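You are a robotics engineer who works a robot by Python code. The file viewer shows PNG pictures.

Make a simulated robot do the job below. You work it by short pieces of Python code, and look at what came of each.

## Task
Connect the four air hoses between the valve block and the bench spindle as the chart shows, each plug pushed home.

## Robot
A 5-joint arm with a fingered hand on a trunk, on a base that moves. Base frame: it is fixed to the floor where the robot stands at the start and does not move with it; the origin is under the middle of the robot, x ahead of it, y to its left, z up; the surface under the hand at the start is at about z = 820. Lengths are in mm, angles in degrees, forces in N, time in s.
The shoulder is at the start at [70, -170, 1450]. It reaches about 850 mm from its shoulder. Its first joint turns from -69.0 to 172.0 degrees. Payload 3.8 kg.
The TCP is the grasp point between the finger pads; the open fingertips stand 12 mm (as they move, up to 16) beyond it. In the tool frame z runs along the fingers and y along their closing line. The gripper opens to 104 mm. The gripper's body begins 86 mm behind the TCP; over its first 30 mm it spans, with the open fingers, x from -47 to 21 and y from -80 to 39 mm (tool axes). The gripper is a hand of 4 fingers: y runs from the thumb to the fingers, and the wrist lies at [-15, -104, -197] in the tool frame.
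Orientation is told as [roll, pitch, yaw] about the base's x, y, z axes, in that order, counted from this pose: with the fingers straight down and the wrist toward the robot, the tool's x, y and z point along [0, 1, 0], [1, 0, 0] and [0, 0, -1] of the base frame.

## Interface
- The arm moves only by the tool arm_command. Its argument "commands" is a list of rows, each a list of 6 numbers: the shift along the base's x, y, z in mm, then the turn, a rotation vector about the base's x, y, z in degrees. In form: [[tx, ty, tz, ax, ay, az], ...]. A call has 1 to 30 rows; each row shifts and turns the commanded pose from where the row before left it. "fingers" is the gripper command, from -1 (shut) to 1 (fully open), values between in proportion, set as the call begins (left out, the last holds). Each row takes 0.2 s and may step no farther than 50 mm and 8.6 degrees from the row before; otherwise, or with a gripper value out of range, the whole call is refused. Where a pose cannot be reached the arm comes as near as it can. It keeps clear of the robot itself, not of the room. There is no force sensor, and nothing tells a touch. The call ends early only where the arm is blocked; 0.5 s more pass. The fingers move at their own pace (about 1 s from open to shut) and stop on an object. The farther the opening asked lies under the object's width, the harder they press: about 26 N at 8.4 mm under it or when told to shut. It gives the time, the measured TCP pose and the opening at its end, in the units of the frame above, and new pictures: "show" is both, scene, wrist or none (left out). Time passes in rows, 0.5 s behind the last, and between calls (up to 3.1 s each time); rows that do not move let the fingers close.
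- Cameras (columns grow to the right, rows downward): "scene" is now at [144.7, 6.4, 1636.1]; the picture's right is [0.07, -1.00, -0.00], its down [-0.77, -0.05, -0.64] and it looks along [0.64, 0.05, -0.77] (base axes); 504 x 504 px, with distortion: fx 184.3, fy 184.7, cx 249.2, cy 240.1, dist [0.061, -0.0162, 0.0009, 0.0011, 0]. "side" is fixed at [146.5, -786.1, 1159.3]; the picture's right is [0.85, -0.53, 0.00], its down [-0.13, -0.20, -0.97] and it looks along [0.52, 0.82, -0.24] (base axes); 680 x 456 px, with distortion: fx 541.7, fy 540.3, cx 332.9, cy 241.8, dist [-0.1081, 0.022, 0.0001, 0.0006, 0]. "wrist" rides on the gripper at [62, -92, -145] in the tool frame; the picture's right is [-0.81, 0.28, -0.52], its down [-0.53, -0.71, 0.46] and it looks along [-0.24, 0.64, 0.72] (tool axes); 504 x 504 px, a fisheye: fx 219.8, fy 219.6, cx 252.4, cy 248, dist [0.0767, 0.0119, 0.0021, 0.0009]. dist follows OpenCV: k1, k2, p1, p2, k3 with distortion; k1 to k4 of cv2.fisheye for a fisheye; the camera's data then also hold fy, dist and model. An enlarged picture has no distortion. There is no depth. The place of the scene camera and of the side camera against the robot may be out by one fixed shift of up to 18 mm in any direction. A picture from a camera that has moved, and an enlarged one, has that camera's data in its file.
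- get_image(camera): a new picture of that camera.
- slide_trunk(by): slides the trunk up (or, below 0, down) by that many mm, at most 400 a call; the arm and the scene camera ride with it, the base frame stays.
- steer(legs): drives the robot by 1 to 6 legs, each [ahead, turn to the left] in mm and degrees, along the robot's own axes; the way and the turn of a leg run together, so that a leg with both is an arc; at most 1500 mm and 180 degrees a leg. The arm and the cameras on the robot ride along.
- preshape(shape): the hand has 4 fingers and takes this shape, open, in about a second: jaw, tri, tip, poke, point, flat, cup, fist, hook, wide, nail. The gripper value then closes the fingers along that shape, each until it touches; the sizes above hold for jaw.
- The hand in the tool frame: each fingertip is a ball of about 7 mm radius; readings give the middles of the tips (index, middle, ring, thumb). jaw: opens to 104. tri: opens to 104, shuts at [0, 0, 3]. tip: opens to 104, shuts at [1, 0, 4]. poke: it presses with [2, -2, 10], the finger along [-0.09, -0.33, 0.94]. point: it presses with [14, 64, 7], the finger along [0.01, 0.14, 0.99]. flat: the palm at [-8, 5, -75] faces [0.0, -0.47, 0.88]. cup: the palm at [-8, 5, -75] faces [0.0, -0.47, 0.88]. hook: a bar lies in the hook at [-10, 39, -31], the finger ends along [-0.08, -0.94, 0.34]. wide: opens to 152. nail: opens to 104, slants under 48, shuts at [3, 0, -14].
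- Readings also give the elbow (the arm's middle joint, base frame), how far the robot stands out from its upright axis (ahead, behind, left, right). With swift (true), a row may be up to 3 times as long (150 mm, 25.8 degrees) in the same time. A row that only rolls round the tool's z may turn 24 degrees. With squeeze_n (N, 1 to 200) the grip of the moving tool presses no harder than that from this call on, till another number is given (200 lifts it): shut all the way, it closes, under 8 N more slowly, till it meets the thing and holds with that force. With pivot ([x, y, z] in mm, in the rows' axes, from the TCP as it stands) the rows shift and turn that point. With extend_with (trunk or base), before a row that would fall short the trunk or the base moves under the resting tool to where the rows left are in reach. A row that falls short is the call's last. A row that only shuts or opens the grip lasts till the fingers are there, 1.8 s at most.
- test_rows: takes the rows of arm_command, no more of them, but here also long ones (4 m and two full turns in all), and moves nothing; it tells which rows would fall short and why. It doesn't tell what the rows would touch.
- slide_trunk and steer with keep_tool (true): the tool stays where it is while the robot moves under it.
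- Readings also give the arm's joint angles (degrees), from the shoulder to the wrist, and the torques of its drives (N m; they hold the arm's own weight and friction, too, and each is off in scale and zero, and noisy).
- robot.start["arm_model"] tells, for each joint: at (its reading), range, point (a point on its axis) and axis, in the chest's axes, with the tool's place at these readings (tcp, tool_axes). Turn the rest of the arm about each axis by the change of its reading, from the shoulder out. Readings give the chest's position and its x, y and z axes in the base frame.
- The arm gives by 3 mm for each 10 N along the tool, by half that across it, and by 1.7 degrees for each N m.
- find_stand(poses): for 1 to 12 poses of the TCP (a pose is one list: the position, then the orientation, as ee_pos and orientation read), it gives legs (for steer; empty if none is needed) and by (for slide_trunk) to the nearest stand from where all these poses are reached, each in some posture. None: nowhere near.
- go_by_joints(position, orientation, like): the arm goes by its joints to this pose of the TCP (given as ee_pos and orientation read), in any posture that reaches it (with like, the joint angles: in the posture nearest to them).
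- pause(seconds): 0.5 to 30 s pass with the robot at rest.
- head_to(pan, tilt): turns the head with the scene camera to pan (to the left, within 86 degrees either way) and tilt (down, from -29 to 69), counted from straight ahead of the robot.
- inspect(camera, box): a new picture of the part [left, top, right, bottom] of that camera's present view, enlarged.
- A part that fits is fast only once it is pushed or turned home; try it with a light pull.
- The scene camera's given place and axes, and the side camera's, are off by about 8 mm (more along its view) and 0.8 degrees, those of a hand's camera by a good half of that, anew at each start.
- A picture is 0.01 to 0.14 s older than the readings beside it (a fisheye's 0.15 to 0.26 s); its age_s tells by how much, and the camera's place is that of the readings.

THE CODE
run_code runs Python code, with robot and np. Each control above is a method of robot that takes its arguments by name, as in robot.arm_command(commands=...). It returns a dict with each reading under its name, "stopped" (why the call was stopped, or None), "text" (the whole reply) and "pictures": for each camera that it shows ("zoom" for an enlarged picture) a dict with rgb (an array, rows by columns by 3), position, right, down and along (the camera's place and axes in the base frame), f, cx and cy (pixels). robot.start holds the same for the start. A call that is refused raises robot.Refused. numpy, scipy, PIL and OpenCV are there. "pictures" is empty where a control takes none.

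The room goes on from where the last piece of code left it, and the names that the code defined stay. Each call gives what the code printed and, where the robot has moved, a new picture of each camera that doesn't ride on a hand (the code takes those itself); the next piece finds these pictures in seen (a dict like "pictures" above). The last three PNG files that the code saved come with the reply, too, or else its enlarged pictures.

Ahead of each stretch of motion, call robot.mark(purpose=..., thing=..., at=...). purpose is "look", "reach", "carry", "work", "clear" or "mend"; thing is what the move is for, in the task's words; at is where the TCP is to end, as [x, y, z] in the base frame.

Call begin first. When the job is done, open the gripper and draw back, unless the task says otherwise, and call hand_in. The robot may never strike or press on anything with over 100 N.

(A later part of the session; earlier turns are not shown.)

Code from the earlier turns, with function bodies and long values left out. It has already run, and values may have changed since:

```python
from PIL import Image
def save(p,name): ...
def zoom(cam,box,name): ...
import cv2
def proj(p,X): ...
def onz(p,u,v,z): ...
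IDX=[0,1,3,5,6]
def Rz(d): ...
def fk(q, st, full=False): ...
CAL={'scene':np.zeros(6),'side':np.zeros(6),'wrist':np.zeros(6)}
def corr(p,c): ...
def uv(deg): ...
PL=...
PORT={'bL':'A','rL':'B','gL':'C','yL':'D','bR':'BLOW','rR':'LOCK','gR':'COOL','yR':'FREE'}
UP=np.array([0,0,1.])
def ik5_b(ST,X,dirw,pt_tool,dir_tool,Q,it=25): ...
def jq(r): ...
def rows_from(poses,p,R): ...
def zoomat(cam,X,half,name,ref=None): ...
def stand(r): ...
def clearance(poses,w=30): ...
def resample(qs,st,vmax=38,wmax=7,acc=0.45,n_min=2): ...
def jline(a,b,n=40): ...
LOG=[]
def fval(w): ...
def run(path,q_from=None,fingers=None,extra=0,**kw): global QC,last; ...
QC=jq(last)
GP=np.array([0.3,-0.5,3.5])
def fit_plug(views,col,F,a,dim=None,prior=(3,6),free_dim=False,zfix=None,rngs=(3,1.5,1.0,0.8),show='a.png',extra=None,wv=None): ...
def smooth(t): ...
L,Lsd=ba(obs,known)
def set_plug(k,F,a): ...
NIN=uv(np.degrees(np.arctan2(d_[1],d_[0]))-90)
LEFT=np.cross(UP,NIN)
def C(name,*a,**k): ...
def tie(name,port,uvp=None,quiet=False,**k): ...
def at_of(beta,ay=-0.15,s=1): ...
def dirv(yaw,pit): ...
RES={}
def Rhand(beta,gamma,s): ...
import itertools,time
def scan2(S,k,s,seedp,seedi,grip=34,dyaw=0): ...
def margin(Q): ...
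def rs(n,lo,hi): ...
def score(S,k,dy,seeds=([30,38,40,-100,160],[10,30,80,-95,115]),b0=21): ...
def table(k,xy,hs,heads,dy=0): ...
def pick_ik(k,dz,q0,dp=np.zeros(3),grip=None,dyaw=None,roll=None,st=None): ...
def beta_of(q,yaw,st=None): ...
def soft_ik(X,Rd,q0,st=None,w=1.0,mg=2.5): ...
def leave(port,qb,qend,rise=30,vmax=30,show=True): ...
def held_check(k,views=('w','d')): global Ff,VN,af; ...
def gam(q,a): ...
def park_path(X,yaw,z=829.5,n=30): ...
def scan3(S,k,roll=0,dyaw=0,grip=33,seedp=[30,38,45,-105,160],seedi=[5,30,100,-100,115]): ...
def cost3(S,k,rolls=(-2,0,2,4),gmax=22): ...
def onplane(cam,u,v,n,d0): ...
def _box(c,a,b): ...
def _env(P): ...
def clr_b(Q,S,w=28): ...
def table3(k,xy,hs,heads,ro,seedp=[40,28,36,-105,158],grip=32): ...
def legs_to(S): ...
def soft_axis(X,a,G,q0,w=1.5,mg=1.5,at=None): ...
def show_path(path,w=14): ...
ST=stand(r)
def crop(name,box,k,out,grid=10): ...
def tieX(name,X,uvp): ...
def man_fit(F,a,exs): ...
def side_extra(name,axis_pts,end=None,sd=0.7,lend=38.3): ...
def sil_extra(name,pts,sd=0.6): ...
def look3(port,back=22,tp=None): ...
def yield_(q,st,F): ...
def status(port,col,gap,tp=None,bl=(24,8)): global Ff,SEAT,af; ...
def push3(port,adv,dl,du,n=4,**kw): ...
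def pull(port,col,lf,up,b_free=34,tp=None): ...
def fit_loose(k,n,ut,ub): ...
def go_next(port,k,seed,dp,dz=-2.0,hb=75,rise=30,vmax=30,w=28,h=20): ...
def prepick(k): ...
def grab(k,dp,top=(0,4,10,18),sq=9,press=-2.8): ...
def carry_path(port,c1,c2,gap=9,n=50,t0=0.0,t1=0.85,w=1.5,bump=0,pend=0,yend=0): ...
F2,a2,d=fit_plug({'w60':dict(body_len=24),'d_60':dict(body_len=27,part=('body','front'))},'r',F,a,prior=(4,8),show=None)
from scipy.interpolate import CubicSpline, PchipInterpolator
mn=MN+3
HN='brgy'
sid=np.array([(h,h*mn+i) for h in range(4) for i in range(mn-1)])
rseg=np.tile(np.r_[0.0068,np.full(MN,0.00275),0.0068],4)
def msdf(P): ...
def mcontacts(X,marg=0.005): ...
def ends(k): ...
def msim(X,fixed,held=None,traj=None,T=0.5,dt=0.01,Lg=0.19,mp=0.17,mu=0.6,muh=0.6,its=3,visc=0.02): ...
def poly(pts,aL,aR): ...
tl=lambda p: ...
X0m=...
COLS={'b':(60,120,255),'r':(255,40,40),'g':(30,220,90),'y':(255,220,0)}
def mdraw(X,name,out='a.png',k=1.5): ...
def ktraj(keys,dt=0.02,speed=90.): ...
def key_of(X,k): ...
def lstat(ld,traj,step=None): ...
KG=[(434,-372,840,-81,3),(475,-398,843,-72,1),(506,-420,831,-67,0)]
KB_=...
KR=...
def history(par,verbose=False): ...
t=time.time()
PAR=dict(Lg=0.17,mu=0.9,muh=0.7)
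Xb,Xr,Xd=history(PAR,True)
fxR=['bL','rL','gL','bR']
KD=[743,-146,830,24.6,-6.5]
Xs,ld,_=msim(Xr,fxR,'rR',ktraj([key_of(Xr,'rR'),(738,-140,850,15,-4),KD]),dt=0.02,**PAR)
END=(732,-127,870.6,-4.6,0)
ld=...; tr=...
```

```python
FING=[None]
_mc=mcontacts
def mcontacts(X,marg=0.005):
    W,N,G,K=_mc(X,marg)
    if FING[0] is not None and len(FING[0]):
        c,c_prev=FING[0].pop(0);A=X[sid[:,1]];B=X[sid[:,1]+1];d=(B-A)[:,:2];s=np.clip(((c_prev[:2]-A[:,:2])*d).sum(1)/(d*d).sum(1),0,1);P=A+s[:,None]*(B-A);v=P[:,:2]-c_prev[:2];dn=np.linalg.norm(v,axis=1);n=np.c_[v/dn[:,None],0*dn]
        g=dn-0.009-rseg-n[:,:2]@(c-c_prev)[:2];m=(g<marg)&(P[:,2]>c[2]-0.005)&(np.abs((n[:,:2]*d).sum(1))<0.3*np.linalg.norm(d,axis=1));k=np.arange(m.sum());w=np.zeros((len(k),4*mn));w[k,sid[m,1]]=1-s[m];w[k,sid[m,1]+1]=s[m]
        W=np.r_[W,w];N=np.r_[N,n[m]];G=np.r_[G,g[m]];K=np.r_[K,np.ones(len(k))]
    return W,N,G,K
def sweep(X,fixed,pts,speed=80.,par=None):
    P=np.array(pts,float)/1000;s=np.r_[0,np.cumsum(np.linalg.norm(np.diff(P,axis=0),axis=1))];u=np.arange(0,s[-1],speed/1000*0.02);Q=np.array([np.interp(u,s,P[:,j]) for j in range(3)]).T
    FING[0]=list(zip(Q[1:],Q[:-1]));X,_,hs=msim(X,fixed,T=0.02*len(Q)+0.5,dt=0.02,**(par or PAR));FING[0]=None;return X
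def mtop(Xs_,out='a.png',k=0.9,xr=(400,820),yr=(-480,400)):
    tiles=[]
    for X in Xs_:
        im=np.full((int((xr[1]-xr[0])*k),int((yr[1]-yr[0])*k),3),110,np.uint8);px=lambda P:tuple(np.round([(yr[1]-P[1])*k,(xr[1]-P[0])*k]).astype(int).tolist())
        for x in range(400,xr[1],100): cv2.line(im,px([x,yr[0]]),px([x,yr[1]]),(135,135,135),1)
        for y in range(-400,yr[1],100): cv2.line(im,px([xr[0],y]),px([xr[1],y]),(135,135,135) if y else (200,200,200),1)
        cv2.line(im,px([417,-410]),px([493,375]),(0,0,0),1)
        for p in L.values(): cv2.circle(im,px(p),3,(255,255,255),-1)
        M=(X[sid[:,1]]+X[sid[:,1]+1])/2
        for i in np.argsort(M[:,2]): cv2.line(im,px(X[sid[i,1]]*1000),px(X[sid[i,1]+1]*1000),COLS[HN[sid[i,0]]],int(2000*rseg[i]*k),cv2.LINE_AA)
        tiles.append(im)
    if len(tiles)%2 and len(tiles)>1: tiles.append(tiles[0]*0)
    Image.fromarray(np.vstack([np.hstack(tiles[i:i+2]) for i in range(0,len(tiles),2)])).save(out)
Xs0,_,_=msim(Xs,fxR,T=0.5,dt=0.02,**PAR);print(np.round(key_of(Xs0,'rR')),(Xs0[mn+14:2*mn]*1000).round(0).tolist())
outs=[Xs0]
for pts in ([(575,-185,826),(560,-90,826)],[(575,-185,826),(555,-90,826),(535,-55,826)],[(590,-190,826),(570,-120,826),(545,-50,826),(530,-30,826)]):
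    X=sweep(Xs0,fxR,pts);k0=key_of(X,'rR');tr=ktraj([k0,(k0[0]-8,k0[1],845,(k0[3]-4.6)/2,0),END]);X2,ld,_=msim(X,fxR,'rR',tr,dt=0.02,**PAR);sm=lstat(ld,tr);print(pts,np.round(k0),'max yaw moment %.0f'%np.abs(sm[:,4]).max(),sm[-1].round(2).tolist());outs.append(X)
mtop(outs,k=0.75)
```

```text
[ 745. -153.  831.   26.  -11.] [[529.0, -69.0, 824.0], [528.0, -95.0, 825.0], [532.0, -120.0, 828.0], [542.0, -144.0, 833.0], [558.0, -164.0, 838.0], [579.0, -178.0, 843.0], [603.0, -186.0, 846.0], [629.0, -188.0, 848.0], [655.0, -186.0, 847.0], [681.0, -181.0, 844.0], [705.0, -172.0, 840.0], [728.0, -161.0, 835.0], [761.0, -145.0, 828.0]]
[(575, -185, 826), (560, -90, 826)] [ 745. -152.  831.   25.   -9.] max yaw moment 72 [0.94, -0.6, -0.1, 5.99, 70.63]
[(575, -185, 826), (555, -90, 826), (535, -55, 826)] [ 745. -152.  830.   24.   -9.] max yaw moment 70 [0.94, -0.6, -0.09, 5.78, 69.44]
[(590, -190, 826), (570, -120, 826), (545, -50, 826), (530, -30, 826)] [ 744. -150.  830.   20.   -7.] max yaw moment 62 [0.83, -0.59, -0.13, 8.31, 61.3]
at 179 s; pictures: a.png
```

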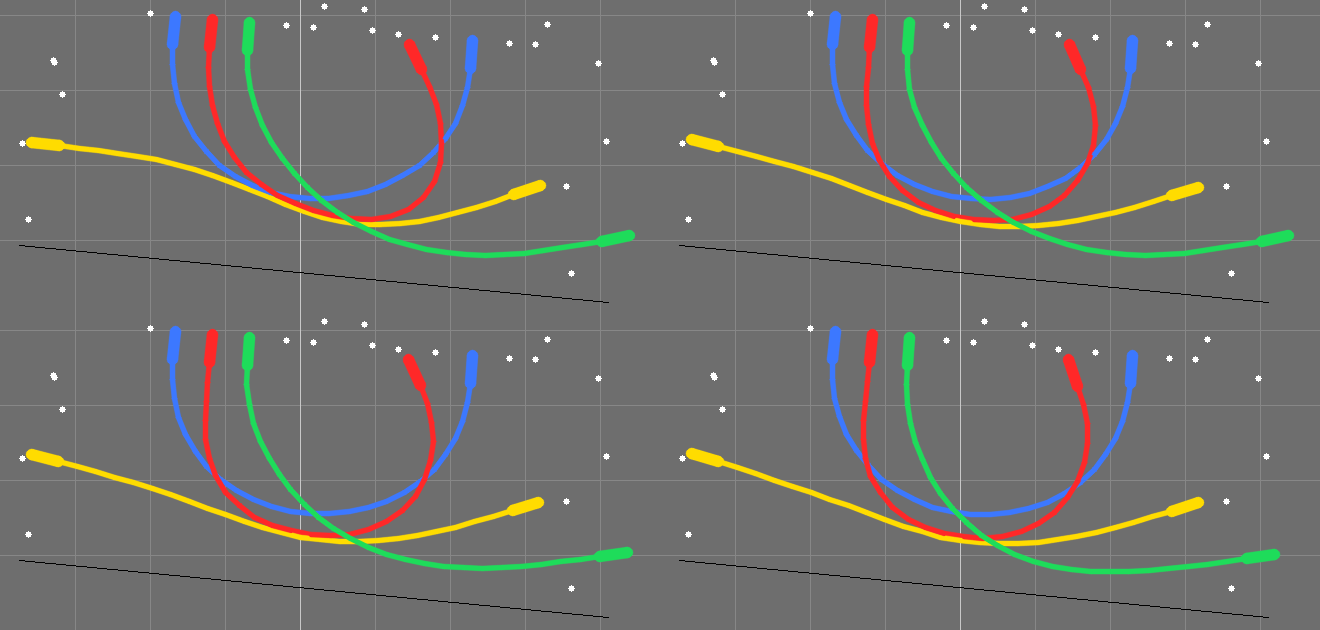

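```python
outs=[]
tr=ktraj([KD,(732,-142,845,15,-3),END,END]);X,ld,_=msim(Xs,fxR,'rR',tr+tr[-1:]*50,dt=0.02,Lg=0.17,mu=0.03,muh=0.03);outs.append(X)
for pts in ([(570,-205,826),(570,-90,826)],[(565,-200,826),(560,-50,826)],[(660,-205,838),(660,-110,838)]):
    X=sweep(Xs0,fxR,pts);k0=key_of(X,'rR');tr=ktraj([k0,(k0[0]-8,k0[1],845,(k0[3]-4.6)/2,0),END]);X2,ld,_=msim(X,fxR,'rR',tr,dt=0.02,**PAR);sm=lstat(ld,tr);print(pts,np.round(k0),'max yaw moment %.0f'%np.abs(sm[:,4]).max(),sm[-1].round(2).tolist());outs.append(X)
mtop(outs,k=0.75)
```

```text
[(570, -205, 826), (570, -90, 826)] [ 746. -153.  830.   27.   -9.] max yaw moment 73 [0.95, -0.6, -0.09, 5.44, 71.14]
[(565, -200, 826), (560, -50, 826)] [ 745. -152.  830.   24.   -9.] max yaw moment 69 [0.91, -0.6, -0.12, 8.28, 66.84]
[(660, -205, 838), (660, -110, 838)] [ 749. -128.  830.   32.   -6.] max yaw moment 77 [0.96, -0.57, -0.07, 1.95, 77.25]
at 179 s; pictures: a.png
```

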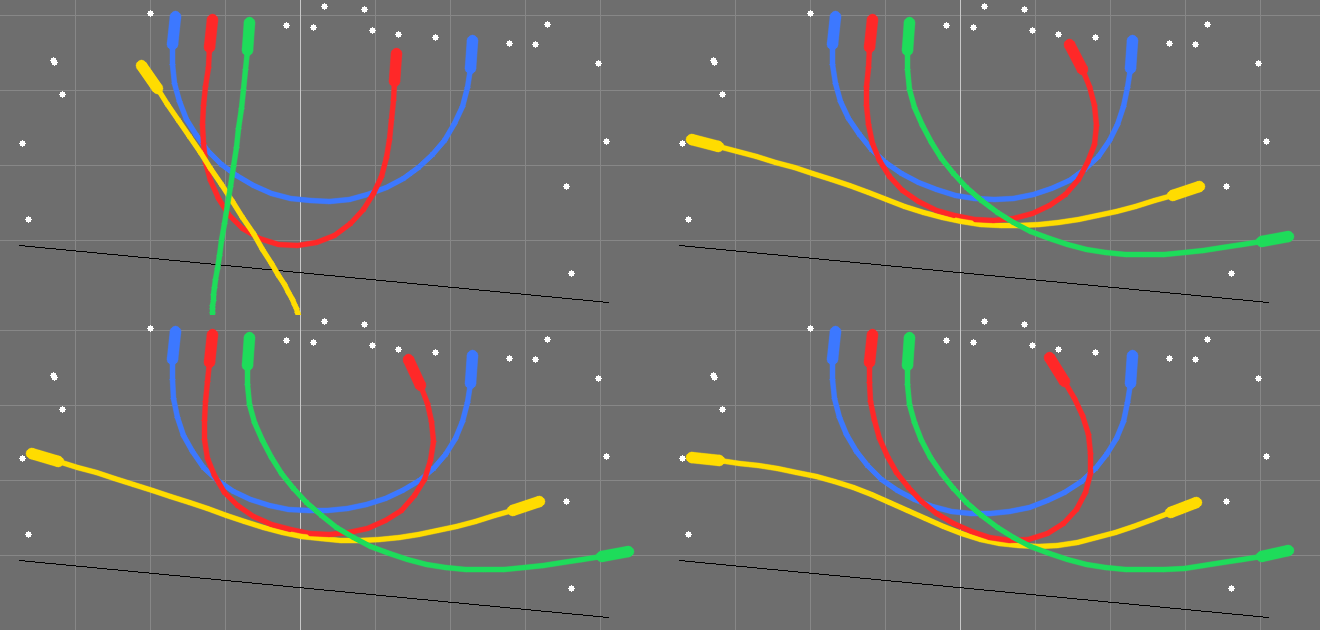

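```python
zoom('side',[375,350,515,444],'d_r3');zoom('scene',[170,300,230,360],'s_yl3')
```

```text
d_r3 4.58 times; it has an f, cx and cy of its own 2483.0 -185.7 -499.6 (455, 680, 3)
s_yl3 8.52 times; it has an f, cx and cy of its own 1570.5 664.5 -496.4 (504, 504, 3)
at 179 s; pictures: d_r3.png, s_yl3.png
```

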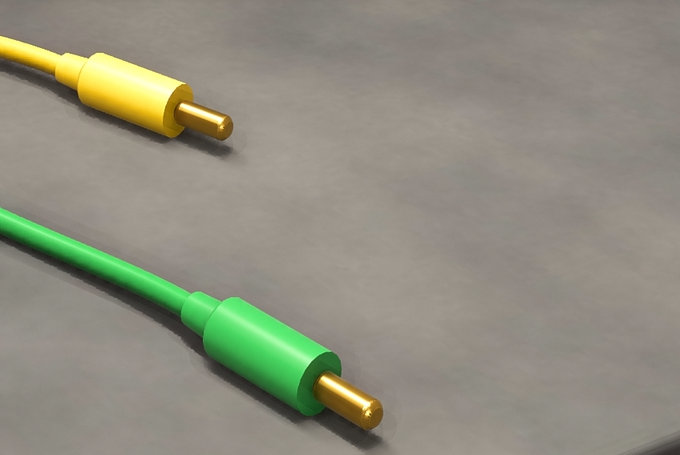

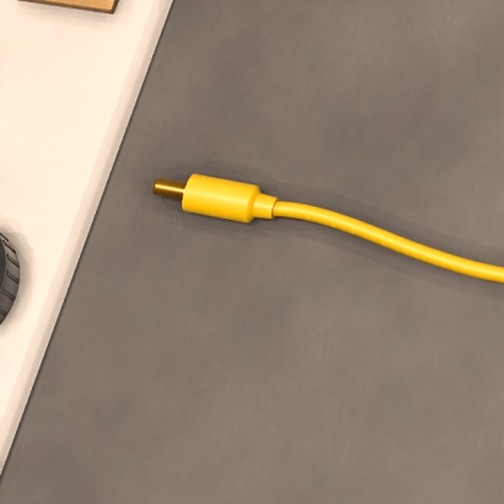

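```python
fit_loose('yR','d_r3',(225,127),(62,68));fit_loose('gR','d_r3',(373,413),(192,311))
t=onz(C('s_yl3'),154,188,828.4);b=onz(C('s_yl3'),275,208,828.4);a=(t-b)/np.linalg.norm(t-b);F,a,_=fit_plug({'s_yl3':dict(body_len=27)},'y',t-15.6*a,a,prior=(4,8),zfix=828.4,show=None);set_plug('yL',F,a);RES['yL']=(F,a)
PL['rR']=(np.r_[(F2+15.65*a2)[:2],828.],24.6)
def scan4(S,k,roll,seedp,seedi,grip=34,pitch=0,dyaw=0):
    tip,yaw=PL[k];a=uv(yaw);X=np.array(tip)-grip*a;y=uv(yaw-90+dyaw)*np.cos(np.radians(roll))-UP*np.sin(np.radians(roll))
    Q,n,R=ik5_b(S,X,y,GP,np.array([0,1.,0]),seedp,30)
    at=np.einsum('nji,j->ni',R,dirv(yaw,pitch));beta=np.degrees(np.arctan2(at[:,2],at[:,0]));beta[n>0.2]=np.nan
    b=np.radians(np.nan_to_num(beta,nan=22)-3)
    Q2,n2,R2=ik5_b(S,L[PORT[k]]-25*NIN,NIN,GP,np.c_[np.cos(b),0*b,np.sin(b)],seedi,22)
    y=R2[:,:,1];g=np.degrees(np.arctan2(-y[:,2],-(y@LEFT)));g[n2>0.2]=np.nan
    Q3,n3,R3=ik5_b(S,L[PORT[k]]-44*NIN,NIN,GP,at_of(25),Q2,12)
    m=np.min([(margin(Q)-[0,0,22,0,0]).min(1),(margin(Q2)-[0,0,15,0,0]).min(1),np.where(n3<0.2,margin(Q3).min(1),-5)],0)
    return Q,beta,Q2,g,m
SD={'rR':([10,35,95,-95,80],[10,30,85,-90,105],-6.5),'gR':([20,35,50,-95,150],[20,30,70,-75,100],0),'yR':([25,35,50,-100,150],[15,30,85,-90,105],0),'yL':([-10,20,90,-60,60],[-5,35,100,-100,130],0)}
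XY=np.array(list(itertools.product(range(100,291,45),range(180,391,35))),float);HH=np.array(list(itertools.product(range(-20,46,4),range(1240,1481,40))),float)
S=np.c_[np.repeat(XY,len(HH),0),np.tile(HH,(len(XY),1))];CC={};DD={}
for k in SD:
    res=[]
    for ro in (0,2.5):
        Q,b,Q2,g,m=scan4(S,k,ro,SD[k][0],SD[k][1],pitch=SD[k][2]);c=((b-21)/4)**2+(np.maximum(0,np.abs(g-3)-5)/7)**2+(np.maximum(0,8-m)/3)**2+((ro-1)/3)**2;res.append(np.c_[np.nan_to_num(c,nan=999),b,g,m])
    res=np.array(res);DD[k]=res[res[:,:,0].argmin(0),np.arange(len(S))].reshape(len(XY),len(HH),4)
for i,xy in enumerate(XY):
    print(xy,' | '.join('%s %5.1f %3d %4d b%2.0f g%3.0f'%(k,DD[k][i,j,0],*HH[j],*DD[k][i,j,1:3]) for k in DD for j in [DD[k][i,:,0].argmin()]))
```

```text
fit F [563.78, -320.31, 828.4] yaw -74.5 pitch -0.0 sd [0.09, 0.13, 0.05, 0.36, 0.11] {'d_r3': (41, 0.32)} 
fit F [507.81, -433.3, 828.4] yaw -84.1 pitch -0.0 sd [0.07, 0.1, 0.05, 0.23, 0.11] {'d_r3': (41, 0.07)} 
fit F [631.56, 355.21, 828.4] yaw 83.8 pitch -0.0 sd [0.05, 0.09, 0.05, 0.21, 0.11] {'s_yl3': (51, 0.3)} 
[100. 180.] rR   0.2  20 1320 b20 g  9 | gR   0.5   4 1280 b20 g 12 | yR   0.9  12 1360 b20 g 14 | yL   5.2  44 1320 b30 g -1
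[100. 215.] rR   0.2  16 1320 b21 g 10 | gR   2.5   8 1280 b27 g  5 | yR   1.0  12 1360 b24 g 12 | yL   0.9  40 1320 b24 g -2
[100. 250.] rR   0.2  16 1360 b20 g  9 | gR  13.4   8 1240 b36 g  0 | yR   0.7  12 1320 b24 g  7 | yL   0.3  32 1320 b22 g  4
[100. 285.] rR   0.3  12 1360 b21 g 11 | gR  19.1  12 1240 b38 g -5 | yR   0.3   8 1280 b21 g  8 | yL   0.1  28 1360 b21 g  7
[100. 320.] rR   0.7   8 1360 b22 g 13 | gR 999.0 -20 1240 bnan gnan | yR   0.3   8 1240 b21 g  5 | yL   0.1  36 1480 b22 g  6
[100. 355.] rR   1.0   4 1320 b20 g 14 | gR 999.0 -20 1240 bnan gnan | yR  10.8  12 1240 b34 g -3 | yL   0.1  40 1480 b21 g  2
[100. 390.] rR   3.2  -4 1240 b21 g 20 | gR 999.0 -20 1240 bnan gnan | yR  37.1  20 1240 b45 g-10 | yL   2.1  44 1440 b26 g -7
[145. 180.] rR   0.8  12 1280 b20 g 13 | gR   0.5   4 1360 b23 g 11 | yR   1.0   8 1360 b21 g 15 | yL  14.4  32 1320 b35 g 16
[145. 215.] rR   0.5   8 1240 b21 g 12 | gR   0.1   0 1280 b21 g  9 | yR   0.5   8 1360 b22 g 12 | yL   6.1  32 1320 b31 g  9
[145. 250.] rR   0.5  24 1440 b18 g  4 | gR   4.2   4 1280 b29 g  2 | yR   0.2   8 1360 b21 g 10 | yL   1.6  36 1320 b26 g -2
[145. 285.] rR   0.4   8 1360 b22 g 11 | gR  15.9   4 1240 b37 g -2 | yR   0.1   4 1280 b21 g  8 | yL   0.3  28 1320 b21 g  2
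[145. 320.] rR   0.3   8 1400 b22 g 11 | gR  22.5   8 1240 b40 g -7 | yR   0.6   4 1240 b24 g  4 | yL   0.1  28 1400 b21 g  4
[145. 355.] rR   0.8   0 1360 b22 g 14 | gR 999.0 -20 1240 bnan gnan | yR   3.0   4 1240 b28 g  1 | yL   0.1  32 1480 b21 g  4
[145. 390.] rR   1.4  -4 1320 b19 g 15 | gR 999.0 -20 1240 bnan gnan | yR  18.0   8 1240 b38 g -5 | yL   0.1  36 1480 b21 g -0
[190. 180.] rR   3.6   8 1280 b27 g 15 | gR   0.6  -4 1320 b22 g 13 | yR   1.6   8 1440 b19 g 16 | yL  21.0  24 1360 b36 g 27
[190. 215.] rR   0.1  12 1320 b20 g  8 | gR   0.4  -4 1320 b20 g 11 | yR   0.6   4 1360 b22 g 13 | yL  10.9  28 1320 b33 g 15
[190. 250.] rR   0.4   4 1280 b20 g 11 | gR   0.1  -4 1280 b21 g  7 | yR   0.5   4 1360 b23 g 10 | yL   4.5  24 1320 b29 g 12
[190. 285.] rR   0.7   0 1280 b19 g 12 | gR   3.6   0 1280 b28 g -0 | yR   0.3   4 1360 b23 g  8 | yL   1.1  24 1360 b25 g  9
[190. 320.] rR   0.3  12 1440 b19 g  7 | gR  15.0   0 1240 b36 g -5 | yR   0.3   0 1280 b23 g  5 | yL   0.2  20 1360 b22 g  8
[190. 355.] rR   0.4   0 1400 b21 g 12 | gR  34.7   8 1240 b44 g-10 | yR   0.7   4 1320 b24 g  1 | yL   0.1  28 1400 b21 g -0
[190. 390.] rR   1.1  -8 1360 b20 g 15 | gR 999.0 -20 1240 bnan gnan | yR   3.0   4 1280 b28 g -4 | yL   0.3  28 1480 b19 g  3
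[235. 180.] rR   0.4  12 1320 b20 g 10 | gR   0.6  -4 1400 b21 g 13 | yR   1.8   4 1400 b22 g 16 | yL  23.5  20 1440 b34 g 33
[235. 215.] rR   1.3   4 1280 b18 g 12 | gR   0.3  -8 1320 b22 g 10 | yR   0.9   8 1480 b20 g 13 | yL  13.4  24 1360 b33 g 22
[235. 250.] rR   0.5   4 1320 b23 g 10 | gR   0.2  -4 1360 b22 g  6 | yR   0.5   4 1440 b20 g 12 | yL   6.2  20 1360 b29 g 18
[235. 285.] rR   0.2   4 1360 b20 g  9 | gR   0.9  -4 1320 b25 g  2 | yR   0.3  -4 1320 b19 g 10 | yL   2.0  20 1360 b26 g 12
[235. 320.] rR   0.4   8 1480 b20 g 10 | gR   2.0  -8 1240 b26 g -1 | yR   0.3   0 1400 b20 g  8 | yL   0.3  16 1360 b22 g 10
[235. 355.] rR   0.3   0 1440 b22 g 11 | gR   5.9  -4 1240 b30 g -7 | yR   0.3  -8 1240 b21 g  5 | yL   0.1  20 1440 b20 g  8
[235. 390.] rR   0.9  -8 1400 b19 g 13 | gR  40.9   4 1240 b46 g -9 | yR   0.4   0 1320 b23 g -1 | yL   0.2  24 1480 b20 g  5
[280. 180.] rR   2.4  12 1320 b15 g  8 | gR   0.7  -8 1400 b21 g 13 | yR   1.7   0 1400 b20 g 17 | yL  25.7  16 1480 b32 g 36
[280. 215.] rR   1.0   0 1280 b22 g 14 | gR   0.3  -8 1400 b20 g 11 | yR   1.0   0 1400 b23 g 14 | yL  14.9  24 1360 b33 g 23
[280. 250.] rR   0.6   4 1320 b18 g  8 | gR   0.1 -12 1320 b21 g  8 | yR   0.4  -4 1360 b22 g 12 | yL   6.8  20 1360 b29 g 18
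[280. 285.] rR   0.4  -4 1320 b21 g 11 | gR   0.3 -16 1240 b21 g  6 | yR   0.3   0 1440 b20 g 10 | yL   2.3  16 1360 b25 g 15
[280. 320.] rR   0.1   0 1400 b21 g  9 | gR   0.2 -12 1240 b22 g -1 | yR   0.1  -8 1320 b20 g  7 | yL   0.5  16 1400 b22 g 12
[280. 355.] rR   0.1   8 1480 b21 g  7 | gR   8.2  -8 1240 b32 g -8 | yR   0.3  -8 1320 b19 g  5 | yL   0.1  20 1400 b22 g  5
[280. 390.] rR   0.8  -8 1440 b19 g 12 | gR  31.4  -4 1240 b43 g-10 | yR   0.3 -12 1240 b21 g  2 | yL   0.2  24 1480 b22 g  6
at 179 s; pictures: none, as the robot has not moved
```

```python
XYA=np.array(list(itertools.product((205,225,245),(245,260,275,290),range(-8,7,2))),float);Hs=np.arange(1240,1481,20.)
S=np.c_[np.repeat(XYA,len(Hs),0),np.tile(Hs,len(XYA))];DD={}
for k in ('rR','gR','yR'):
    res=[]
    for ro in (-1,1,3):
        Q,b,Q2,g,m=scan4(S,k,ro,SD[k][0],SD[k][1],pitch=SD[k][2]);c=((b-21)/4)**2+(np.maximum(0,np.abs(g-3)-5)/7)**2+(np.maximum(0,10-m)/3)**2+((ro-1)/3)**2;res.append(np.c_[np.nan_to_num(c,nan=999),b,g,m,0*b+ro])
    res=np.array(res);DD[k]=res[res[:,:,0].argmin(0),np.arange(len(S))].reshape(len(XYA),len(Hs),5)
tot=sum(DD[k][:,:,0].min(1) for k in DD)
for i in np.argsort(tot)[:8]: print(XYA[i],'%.1f'%tot[i],' | '.join('%s h%4d b%2.0f g%3.0f m%3.0f r%d'%(k,Hs[j],*DD[k][i,j,1:]) for k in DD for j in [DD[k][i,:,0].argmin()]))
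tot=sum(DD[k][:,:,0] for k in DD);print('one height')
for f in np.argsort(tot.ravel())[:6]:
    i,j=np.unravel_index(f,tot.shape);print(XYA[i],Hs[j],'%.1f'%tot[i,j],' | '.join('%s b%2.0f g%3.0f m%3.0f r%d'%(k,*DD[k][i,j,1:]) for k in DD))
```

```text
[245. 275.  -4.] 1.4 rR h1300 b22 g 14 m 19 r1 | gR h1340 b22 g  3 m 10 r-1 | yR h1340 b21 g 11 m 11 r1
[245. 290.  -4.] 1.8 rR h1320 b21 g 13 m 24 r1 | gR h1320 b25 g  1 m 13 r-1 | yR h1340 b21 g  9 m 13 r1
[245. 290.  -6.] 1.8 rR h1300 b21 g 14 m 21 r1 | gR h1320 b24 g  3 m 15 r1 | yR h1320 b19 g 11 m  9 r1
[245. 275.  -6.] 1.9 rR h1260 b21 g 15 m 12 r1 | gR h1340 b22 g  5 m 12 r1 | yR h1340 b20 g 12 m 11 r3
[225. 260.  -2.] 2.0 rR h1260 b20 g 14 m 12 r1 | gR h1360 b24 g  5 m  8 r1 | yR h1340 b21 g 11 m 10 r1
[245. 245.  -2.] 2.1 rR h1260 b21 g 14 m 10 r1 | gR h1380 b24 g  6 m 11 r-1 | yR h1360 b22 g 12 m 11 r1
[205. 290.  -4.] 2.3 rR h1280 b21 g 14 m 19 r1 | gR h1240 b22 g  1 m 13 r-1 | yR h1300 b20 g 11 m  9 r3
[245. 290.  -8.] 2.8 rR h1260 b20 g 15 m 14 r1 | gR h1300 b21 g  4 m 17 r1 | yR h1320 b17 g 13 m 10 r3
one height
[245. 275.  -4.] 1340.0 2.2 rR b22 g 15 m 26 r3 | gR b22 g  3 m 10 r-1 | yR b21 g 11 m 11 r1
[245. 290.  -4.] 1320.0 2.2 rR b21 g 13 m 24 r1 | gR b25 g  1 m 13 r-1 | yR b24 g  8 m 10 r1
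[245. 290.  -6.] 1320.0 2.3 rR b23 g 15 m 24 r1 | gR b24 g  3 m 15 r1 | yR b19 g 11 m  9 r1
[245. 290.  -4.] 1340.0 3.1 rR b23 g 14 m 28 r1 | gR b23 g  2 m  6 r1 | yR b21 g  9 m 13 r1
[245. 290.  -6.] 1340.0 3.2 rR b21 g 15 m 28 r3 | gR b24 g  4 m  9 r3 | yR b20 g 11 m 14 r3
[245. 290.  -6.] 1300.0 3.2 rR b21 g 14 m 21 r1 | gR b22 g  2 m 17 r-1 | yR b24 g  9 m  7 r3
at 179 s; pictures: none, as the robot has not moved
```

```python
pic=corr(seen['scene'],CAL['scene'])
for z in (150,200,250,300,350):
    P=np.array([onz(pic,u,v,z) for u,v in ((235,377),(272,377),(302,410),(201,409),(304,428))])-np.r_[ST[:2],0];print(z,P[:,:2].round(0).tolist(),np.linalg.norm(P[:,:2],axis=1).round(0))
S2=np.array([240,282,-4.3,1334.5])
for k in ('rR','gR','yR'):
    for ro in (0,2):
        Q,b,Q2,g,m=scan4(S2[None],k,ro,SD[k][0],SD[k][1],pitch=SD[k][2]);print(k,ro,Q[0].round(0),b.round(0),Q2[0].round(0),g.round(0),m.round(0),clearance([fk(Q[0],S2)],28))
print(legs_to(S2),QC)
```

```text
150 [[249.0, 115.0], [264.0, -102.0], [139.0, -259.0], [105.0, 281.0], [73.0, -261.0]] [274. 283. 294. 300. 271.]
200 [[245.0, 111.0], [260.0, -98.0], [139.0, -249.0], [106.0, 271.0], [76.0, -251.0]] [269. 278. 285. 291. 262.]
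250 [[242.0, 107.0], [256.0, -94.0], [139.0, -239.0], [108.0, 262.0], [79.0, -241.0]] [264. 272. 277. 283. 253.]
300 [[238.0, 103.0], [251.0, -90.0], [140.0, -230.0], [110.0, 252.0], [82.0, -231.0]] [259. 267. 269. 275. 245.]
350 [[234.0, 100.0], [247.0, -86.0], [140.0, -220.0], [111.0, 242.0], [85.0, -221.0]] [255. 262. 261. 266. 237.]
rR 0 [  4.  26.  86. -56.  75.] [28.] [ 11.  24.  91. -81. 102.] [15.] [26.] {'spin': (12.8, 0, 1), 'table': (0.4, 0, 0), 'plugBLOW': (15.0, 0, 13)}
rR 2 [  8.  25.  84. -63.  70.] [23.] [ 14.  23.  88. -86.  97.] [15.] [26.] {'spin': (11.4, 0, 3), 'table': (0.1, 0, 1), 'plugBLOW': (17.3, 0, 13)}
gR 0 [ 25.  42.  34. -87. 149.] [nan] [ 17.  34.  72. -71.  92.] [3.] [10.] {'table': (0.4, 0, 0)}
gR 2 [ 19.  42.  42. -87. 156.] [29.] [ 13.  35.  75. -66.  98.] [3.] [16.] {'table': (0.0, 0, 1)}
yR 0 [  14.   35.   64. -105.  149.] [18.] [ 17.  27.  81. -85.  92.] [11.] [10.] {'table': (0.4, 0, 0)}
yR 2 [  12.   36.   68. -103.  153.] [22.] [ 15.  27.  84. -83.  95.] [10.] [12.] {'table': (0.1, 0, 1)}
[[0, 105.20204440035575], [163.45730329355123, 0], [0, -109.55204440035574]] [   0.9   13.6  111.6 -100.6  107.1]
at 179 s; pictures: none, as the robot has not moved
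```

```python
S2=np.array([240,271,-4.2,1334.5])
for k in ('rR','gR','yR'):
    for ro in (0,1.5,3):
        Q,b,Q2,g,m=scan4(S2[None],k,ro,SD[k][0],SD[k][1],pitch=SD[k][2]);print(k,ro,Q[0].round(0),b.round(0),Q2[0].round(0),g.round(0),m.round(0))
p,R=fk(QC,ST);qh=soft_ik(np.array([722,-135,912.]),R,QC);path=resample(jline(QC,qh,10),ST,vmax=30,wmax=7);ps=[fk(q,ST) for q in path];print(qh,len(path),clearance(ps,28))
d=S2[:2]-ST[:2];a=np.degrees(np.arctan2(-d[1],-d[0]));legs=[[0,float(a-ST[2])],[-float(np.linalg.norm(d)),0],[0,float(S2[2]-a)]];print(legs)
for hd in (0,-10,-20,-40): print(clearance([fk(qh,np.array([283,124.3,hd,ST[3]]))],28))
t=robot.test_rows(commands=rows_from(ps,*fk(QC,ST)))['text'].split('\n')[0];print(t)
if t.startswith('every'):
    robot.mark(purpose='mend',thing='dropped plug of the red hose',at=fk(qh,S2)[0].round(0).tolist())
    r=run(path,fingers=fval(26))
    r=robot.steer(legs=legs);last=r;ST=stand(r);print(r['stopped'],r['time_s'],ST,r['robot x, y, heading'],fk(QC,ST)[0],r['ee_pos'],jq(r)-QC)
```

```text
rR 0 [  2.  26.  87. -53.  78.] [32.] [  8.  23.  94. -78. 106.] [16.] [25.]
rR 1.5 [  5.  25.  87. -60.  73.] [27.] [ 11.  23.  92. -83. 101.] [16.] [25.]
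rR 3 [  8.  24.  85. -65.  70.] [23.] [ 14.  22.  90. -87.  97.] [16.] [25.]
gR 0 [ 20.  42.  42. -90. 154.] [26.] [ 14.  34.  76. -69.  96.] [3.] [18.]
gR 1.5 [ 16.  42.  47. -90. 158.] [29.] [ 12.  35.  77. -66. 100.] [3.] [14.]
gR 3 [ 14.  42.  50. -89. 162.] [32.] [ 10.  35.  78. -64. 103.] [3.] [10.]
yR 0 [  13.   35.   66. -106.  150.] [18.] [ 17.  26.  83. -86.  92.] [12.] [9.]
yR 1.5 [  11.   35.   69. -105.  153.] [21.] [ 15.  26.  84. -84.  94.] [11.] [10.]
yR 3 [   9.   35.   71. -104.  155.] [23.] [ 14.  27.  86. -83.  96.] [11.] [11.]
[   1.9   15.8  119.3 -109.6  107.3] 4 {'spin': (35.3, 0, 0), 'table': (38.2, 0, 1), 'plugBLOW': (45.6, 0, 4)}
[[0, -73.71333699924307], [-152.87213611381245, 0], [0, 69.46333699924307]]
{'spin': (43.7, 0, 0)}
{'plugBLOW': (32.9, 0, 1)}
{}
{}
every row is in reach
t 179.9 stopped None ee [720.7, -137.3, 917.3] [17.1, 23.8, -97.4] w 26.6 meas-cmd [ 0.2 -0.7  2.5] [-0.1, -0.06, 0.02] dq [-0.   0.1  0.4 -0.3 -0.1] chest [284.4, 124.6, 1334.3]
  tips [-0.1, 19.0, 3.4] [-0.3, -20.5, 2.8] torq [7.8 5.2 3.2 0.4 0.1]
{"joints allow a turn about the tool's z of": [0.0, -30.0]}
stopped in leg 2: the robot was blocked (the scanner: something stands in the base's way); the commanded pose is now the measured one 188.2 [ 254.6  220.3  -73.6 1334.6] [253.3, 218.9, -73.6] [ 127.7 -273.   916. ] [128.1, -272.2, 916.8] [-0.   0.1  0.3 -0.2 -0.1]
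at 188 s; pictures: scene, side
```

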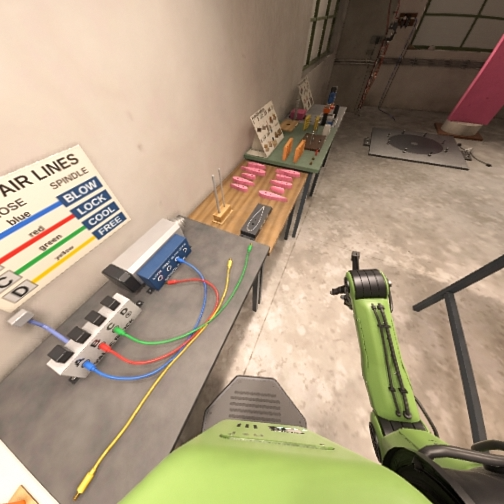

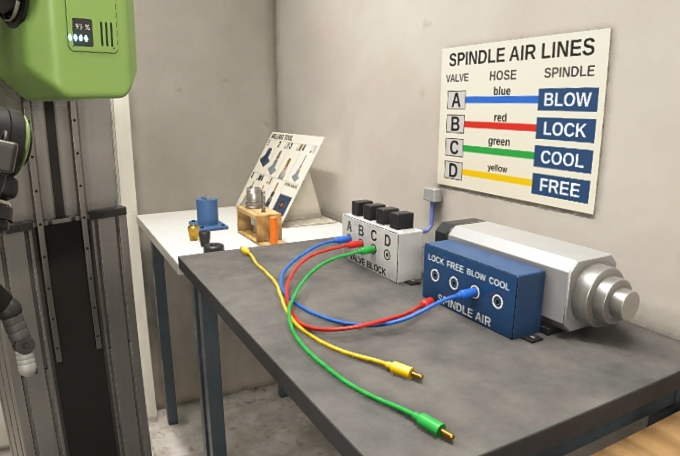

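```python
print(last['text']);QC=jq(last).copy()
for k in ('rR','gR','yR'):
    hs=(1260,1300,1335,1370,1410);heads=list(range(-8,13,3))
    for ro in (0,2.5):
        S=np.array([[254.6,220.3,a,h] for h in hs for a in heads],float);Q,b,Q2,g,m=scan4(S,k,ro,SD[k][0],SD[k][1],pitch=SD[k][2]);print(k,'roll',ro,heads)
        for i,h in enumerate(hs): print('  ',h,' '.join('%3.0f/%3.0f/%3.0f |'%(b[j],g[j],m[j]) if np.isfinite(b[j]) else '     -      |' for j in range(i*len(heads),(i+1)*len(heads))))
```

```text
time_s: 188.2
ee_pos: [128.1, -272.2, 916.8]
orientation: [17.0, 23.7, -170.9]
width: 26.6
shape: tip
fingertips: [[-0.1, 19.0, 3.4], [-9.4, -4.7, -46.5], [-25.6, -7.1, -55.4], [-0.3, -20.5, 2.8]]
joint angles: [1.9, 15.9, 0.0, 119.6, 0.0, -109.8, 107.2]
joint torques: [7.32, 5.1, -0.76, 3.45, 0.05, 0.46, 0.12]
elbow: [33.3, 42.2, 1008.8]
trunk travel left (down, up): [-786.0, 154.0]
robot x, y, heading: [253.3, 218.9, -73.6]
stands out: [469.0, 272.0, 309.0, 331.0]
chest position: [254.6, 220.3, 1334.6]
chest axes: [[0.2828, -0.9592, 0.0], [0.9592, 0.2828, 0.0002], [-0.0002, 0.0, 1.0]]
head pan, tilt: [4.1, 50.3]
stopped in leg 2: the robot was blocked (the scanner: something stands in the base's way); the commanded pose is now the measured one
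rR roll 0 [-8, -5, -2, 1, 4, 7, 10]
   1260  44/ 24/  8 |  42/ 21/  7 |  34/ 17/  7 |  26/ 13/  7 |  18/ 10/  5 |  10/nan/  0 |   3/nan/  0 |
   1300      -      |      -      |      -      |      -      |      -      |  20/  9/ 13 |  10/  5/  5 |
   1335      -      |      -      |      -      |      -      |      -      |      -      |      -      |
   1370      -      |      -      |      -      |      -      |      -      |      -      |      -      |
   1410  83/ 63/  4 |      -      |      -      |      -      |      -      |      -      |      -      |
rR roll 2.5 [-8, -5, -2, 1, 4, 7, 10]
   1260  34/ 22/  8 |  29/ 19/  7 |  24/ 16/  7 |  18/ 13/  5 |  11/ 10/  1 |   5/nan/  0 |  -1/nan/  0 |
   1300  39/ 24/ 15 |  36/ 21/ 15 |  31/ 18/ 15 |  25/ 15/ 14 |  17/ 11/ 12 |  10/  8/  6 |   3/  6/  1 |
   1335  47/ 28/ 22 |      -      |      -      |      -      |      -      |  18/ 10/ 18 |   9/  7/ 11 |
   1370      -      |      -      |      -      |      -      |      -      |      -      |      -      |
   1410  65/ 42/ 36 |      -      |      -      |      -      |      -      |      -      |      -      |
gR roll 0 [-8, -5, -2, 1, 4, 7, 10]
   1260  33/  5/  2 |  39/  4/  2 |      -      |      -      |      -      |      -      |      -      |
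   1300  28/  7/  8 |  35/  5/  5 |      -      |      -      |      -      |      -      |      -      |
   1335  24/  9/ 14 |  31/  7/  8 |  36/  6/  1 |      -      |      -      |      -      |      -      |
   1370  19/ 11/ 20 |  26/  8/ 12 |  32/  7/  4 |      -      |      -      |      -      |      -      |
   1410      -      |  15/ 11/ -4 |  25/  8/ 11 |  31/  8/  4 |      -      |      -      |      -      |
gR roll 2.5 [-8, -5, -2, 1, 4, 7, 10]
   1260  36/  5/  3 |      -      |      -      |      -      |      -      |      -      |      -      |
   1300  32/  7/  9 |  38/  6/  1 |      -      |      -      |      -      |      -      |      -      |
   1335  28/  9/ 11 |  34/  7/  4 |      -      |      -      |      -      |      -      |      -      |
   1370  24/ 10/ 15 |  30/  9/  7 |  35/  8/  0 |      -      |      -      |      -      |      -      |
   1410  14/ 13/  2 |  23/ 10/ 13 |  29/  9/  6 |      -      |      -      |      -      |      -      |
yR roll 0 [-8, -5, -2, 1, 4, 7, 10]
   1260      -      |      -      |      -      |      -      |      -      |      -      |      -      |
   1300      -      |      -      |      -      |      -      |      -      |      -      |      -      |
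   1335  10/ 19/  0 |  17/ 16/  1 |  22/ 13/  3 |  28/ 11/  4 |      -      |      -      |      -      |
   1370   6/ 21/  7 |  13/ 17/  7 |  19/ 14/  8 |  25/ 12/  8 |  29/ 12/  1 |      -      |      -      |
   1410   1/ 23/ 16 |   9/ 19/ 16 |  15/ 16/ 16 |  21/ 14/ 11 |  25/ 13/  4 |      -      |      -      |
yR roll 2.5 [-8, -5, -2, 1, 4, 7, 10]
   1260      -      |      -      |      -      |      -      |      -      |      -      |      -      |
   1300      -      |      -      |      -      |  33/ 11/  0 |      -      |      -      |      -      |
   1335  14/ 19/  2 |  20/ 15/  3 |  25/ 13/  4 |  30/ 12/  2 |      -      |      -      |      -      |
   1370  11/ 20/  8 |  17/ 17/  9 |  22/ 14/ 10 |  27/ 13/  4 |      -      |      -      |      -      |
   1410   7/ 22/ 16 |  13/ 18/ 17 |  18/ 16/ 14 |  23/ 14/  7 |  28/ 13/  1 |      -      |      -      |
at 188 s; pictures: none, as the robot has not moved
```

```python
robot.mark(purpose='mend',thing='dropped plug of the red hose',at=fk(QC,np.array([254.6,220.3,-1,1334.6]))[0].round(0).tolist())
r=robot.steer(legs=[[0,72.6]]);last=r;ST=stand(r);print(r['stopped'],r['time_s'],ST,r['robot x, y, heading'],fk(QC,ST)[0],r['ee_pos'],jq(r)-QC)
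zoom('side',[395,270,475,324],'d_r4');zoomat('scene',[F2-15*a2],42,'s_r4');zoomat('wrist',[F2-15*a2],42,'w_r4')
```

```text
stopped in leg 1: the robot was blocked (the scanner: something stands in the base's way); the commanded pose is now the measured one 190.4 [ 254.7  220.3  -72.8 1334.6] [258.8, 225.0, -72.8] [ 134.6 -274.2  917.3] [135.1, -273.4, 915.3] [0. 0. 0. 0. 0.]
d_r4 8.30 times; it has an f, cx and cy of its own 4498.3 -513.7 -235.5 (455, 680, 3)
s_r4 6.10 times;  1123.6 [[253.5, 257.3]]
w_r4 1.41 times;  310.0 [[-117.9, 2011.3]]
at 190 s; pictures: scene, side, d_r4.png, s_r4.png, w_r4.png
```

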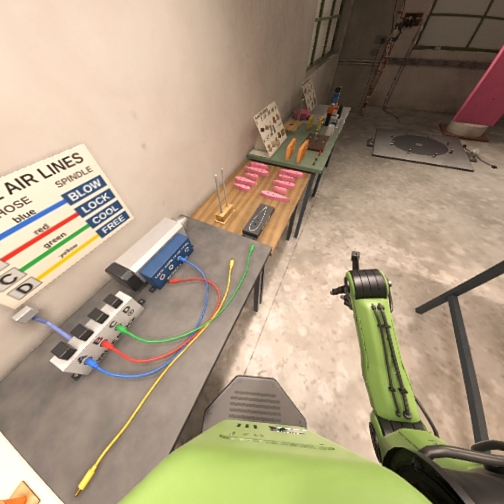

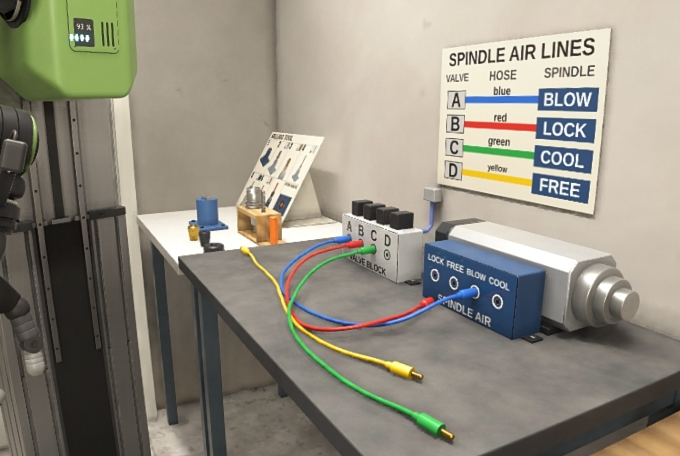

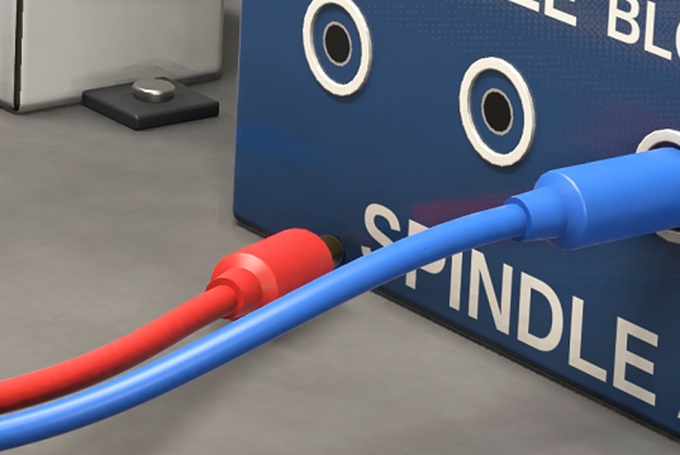

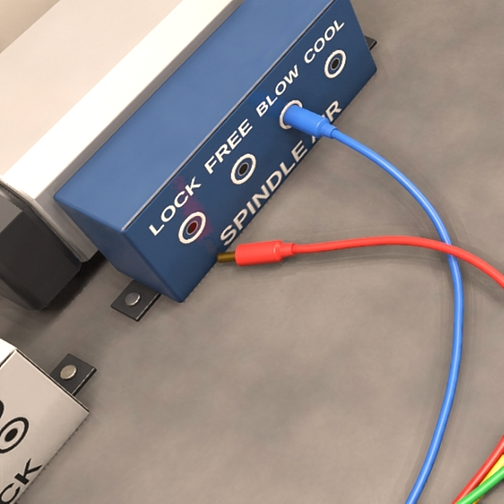

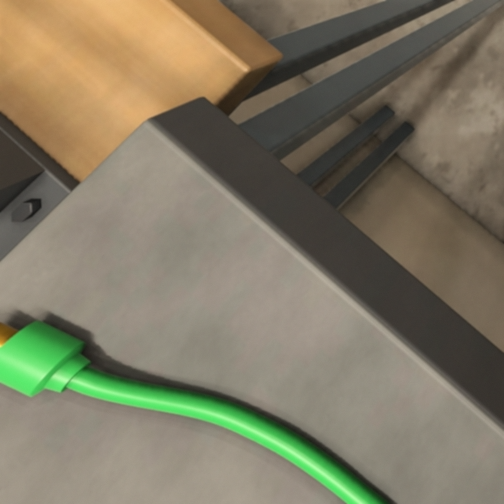

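```python
QC=jq(last).copy()
XYA=np.array(list(itertools.product((150,170,190,205),(220,235,250,265,280),range(-6,13,2))),float);Hs=np.arange(1240,1441,20.)
S=np.c_[np.repeat(XYA,len(Hs),0),np.tile(Hs,len(XYA))];DD={}
for k in ('rR','gR','yR'):
    res=[]
    for ro in (-1,1,3):
        Q,b,Q2,g,m=scan4(S,k,ro,SD[k][0],SD[k][1],pitch=SD[k][2]);c=((b-21)/4)**2+(np.maximum(0,np.abs(g-3)-5)/7)**2+(np.maximum(0,10-m)/3)**2+((ro-1)/3)**2;res.append(np.c_[np.nan_to_num(c,nan=999),b,g,m,0*b+ro])
    res=np.array(res);DD[k]=res[res[:,:,0].argmin(0),np.arange(len(S))].reshape(len(XYA),len(Hs),5)
tot=sum(DD[k][:,:,0].min(1) for k in DD)
for i in np.argsort(tot)[:8]: print(XYA[i],'%.1f'%tot[i],'leg %.0f'%np.hypot(*(XYA[i,:2]-[539,427])),' | '.join('%s h%4d b%2.0f g%3.0f m%3.0f r%d'%(k,Hs[j],*DD[k][i,j,1:]) for k in DD for j in [DD[k][i,:,0].argmin()]))
tot=sum(DD[k][:,:,0] for k in DD);print('one height')
for f in np.argsort(tot.ravel())[:6]:
    i,j=np.unravel_index(f,tot.shape);print(XYA[i],Hs[j],'%.1f'%tot[i,j],' | '.join('%s b%2.0f g%3.0f m%3.0f r%d'%(k,*DD[k][i,j,1:]) for k in DD))
save(robot.get_image(camera='wrist')['pictures']['wrist'],'b.png')
tie('d_r4','FREE');tie('s_r4','LOCK',search=8)
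F3,a3,_=fit_plug({'s_r4':dict(body_len=27),'d_r4':dict(body_len=27,part=('body','front'))},'r',F2,a2,prior=(4,8),show='a.png')
```

```text
[150. 265.   2.] 2.3 leg 421 rR h1260 b21 g 14 m 18 r1 | gR h1240 b23 g  2 m 13 r-1 | yR h1300 b21 g 11 m  9 r3
[190. 250.   0.] 2.4 leg 391 rR h1240 b21 g 14 m 10 r1 | gR h1340 b24 g  5 m  8 r1 | yR h1340 b21 g 13 m 11 r3
[205. 250.   0.] 2.5 leg 378 rR h1260 b21 g 14 m 12 r1 | gR h1340 b25 g  4 m 13 r-1 | yR h1340 b21 g 12 m 10 r1
[190. 265.   0.] 2.5 leg 385 rR h1280 b21 g 14 m 18 r1 | gR h1320 b26 g  3 m 12 r1 | yR h1320 b20 g 11 m  9 r1
[190. 265.  -2.] 2.6 leg 385 rR h1240 b21 g 15 m 11 r1 | gR h1280 b21 g  4 m 17 r-1 | yR h1320 b19 g 13 m  9 r3
[190. 280.  -2.] 2.6 leg 379 rR h1280 b21 g 14 m 19 r1 | gR h1280 b25 g  2 m 16 r1 | yR h1320 b19 g 12 m 12 r3
[190. 280.   0.] 2.7 leg 379 rR h1300 b20 g 13 m 23 r1 | gR h1280 b26 g  0 m 16 r-1 | yR h1320 b21 g 10 m 11 r1
[170. 265.   0.] 2.7 leg 403 rR h1240 b20 g 14 m 13 r1 | gR h1260 b23 g  3 m 15 r-1 | yR h1320 b19 g 12 m 11 r3
one height
[190. 265.   0.] 1320.0 3.2 rR b21 g 15 m 25 r3 | gR b26 g  3 m 12 r1 | yR b20 g 11 m  9 r1
[190. 265.   2.] 1320.0 3.8 rR b23 g 13 m 24 r1 | gR b26 g  1 m  9 r-1 | yR b22 g  9 m  9 r-1
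[205. 265.   0.] 1340.0 3.8 rR b22 g 15 m 27 r3 | gR b27 g  3 m 10 r1 | yR b22 g 11 m 12 r1
[190. 280.   0.] 1300.0 3.9 rR b20 g 13 m 23 r1 | gR b27 g  1 m 13 r1 | yR b23 g  9 m  8 r1
[190. 280.   0.] 1320.0 4.2 rR b23 g 14 m 26 r1 | gR b27 g  2 m  8 r3 | yR b21 g 10 m 11 r1
[190. 280.  -2.] 1300.0 4.6 rR b23 g 15 m 23 r1 | gR b27 g  3 m 15 r3 | yR b21 g 11 m  8 r3
tie d_r4 FREE score 180 shift [-0.1 -0.  -0.3]
tie s_r4 LOCK score 143 shift [2.6 4.7 0.3]
fit F [759.22, -138.19, 828.49] yaw 25.1 pitch -5.7 sd [0.1, 0.08, 0.09, 0.3, 0.3] {'s_r4': (49, 0.09), 'd_r4': (23, 0.34)}
at 190 s; pictures: b.png, a.png
```

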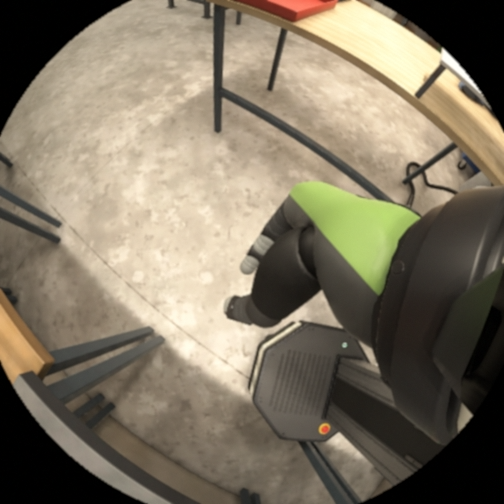

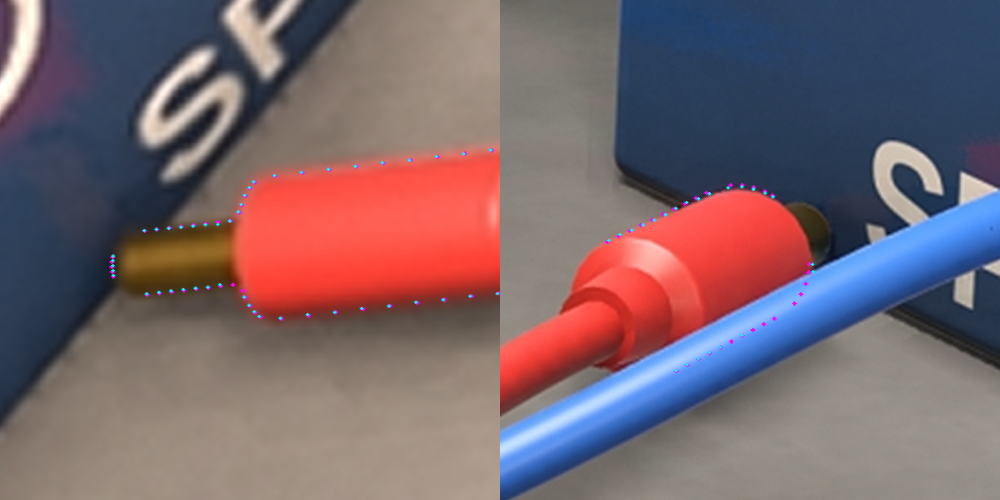

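```python
pw=robot.get_image(camera='wrist')['pictures']['wrist'];pw=corr(pw,CAL['wrist']);B=Rz(ST[2])
for z in (250,300,350):
    P=np.array([onz(pw,u,v,z) for u,v in ((300,322),(263,346),(251,391),(278,437),(322,442),(357,340))])-np.r_[ST[:2],0];print(z,(P@B)[:,:2].round(0).tolist())
zoom('wrist',[235,330,400,495],'w_base');print(proj(C('w_base'),[[539,427,z] for z in (0,250,400,600)]).round(0).tolist())
for u,v in ((218,131),(270,90)): print('other table leg',onz(pw,u,v,0))
```

```text
250 [[142.0, -240.0], [265.0, -120.0], [267.0, 62.0], [113.0, 239.0], [-84.0, 248.0], [-131.0, -211.0]]
300 [[160.0, -240.0], [276.0, -127.0], [278.0, 44.0], [133.0, 210.0], [-53.0, 219.0], [-97.0, -213.0]]
350 [[178.0, -240.0], [287.0, -134.0], [289.0, 26.0], [153.0, 182.0], [-21.0, 190.0], [-63.0, -214.0]]
w_base 1.01 times; it has an f, cx and cy of its own 222.9 25.8 25.8 (504, 504, 3)
[[90.0, 255.0], [122.0, 315.0], [155.0, 377.0], [242.0, 537.0]]
other table leg [-704.5 -897.5    0. ]
other table leg [-1314.3  -844.6     0. ]
at 190 s; pictures: w_base.png
```

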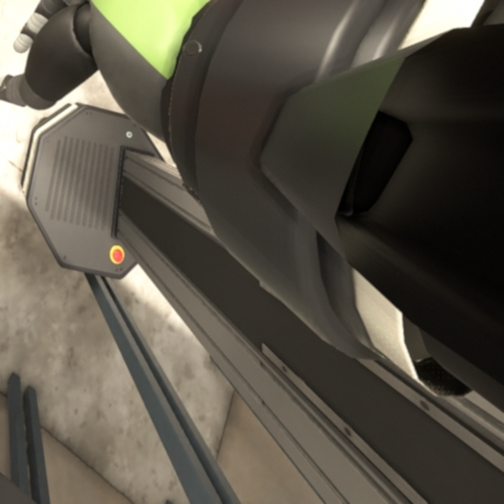

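```python
S2=np.array([177,268,0.0,ST[3]]);P1=ST[:2]+90*uv(ST[2])[:2];d=S2[:2]-P1;a=np.degrees(np.arctan2(-d[1],-d[0]))
legs=[[90,0],[0,float(a-ST[2])],[-float(np.linalg.norm(d)),0],[0,float(S2[2]-a)]];print(legs,P1)
robot.mark(purpose='mend',thing='dropped plug of the red hose',at=fk(QC,S2)[0].round(0).tolist())
r=robot.steer(legs=legs);last=r;ST=stand(r);print(r['stopped'],r['time_s'],ST,r['robot x, y, heading'],fk(QC,ST)[0],r['ee_pos'],jq(r)-QC)
```

```text
[[90, 0], [0, 20.751717459089406], [-169.5760231067556, 0], [0, 52.018333736869394]] [281.4 134.3]
None 196.2 [ 177.7  270.1   -0.3 1334.2] [176.0, 270.7, -0.4] [613.    6.5 916.9] [611.5, 6.0, 915.7] [ 0.   0.1 -0.1  0.   0. ]
at 196 s; pictures: scene, side
```

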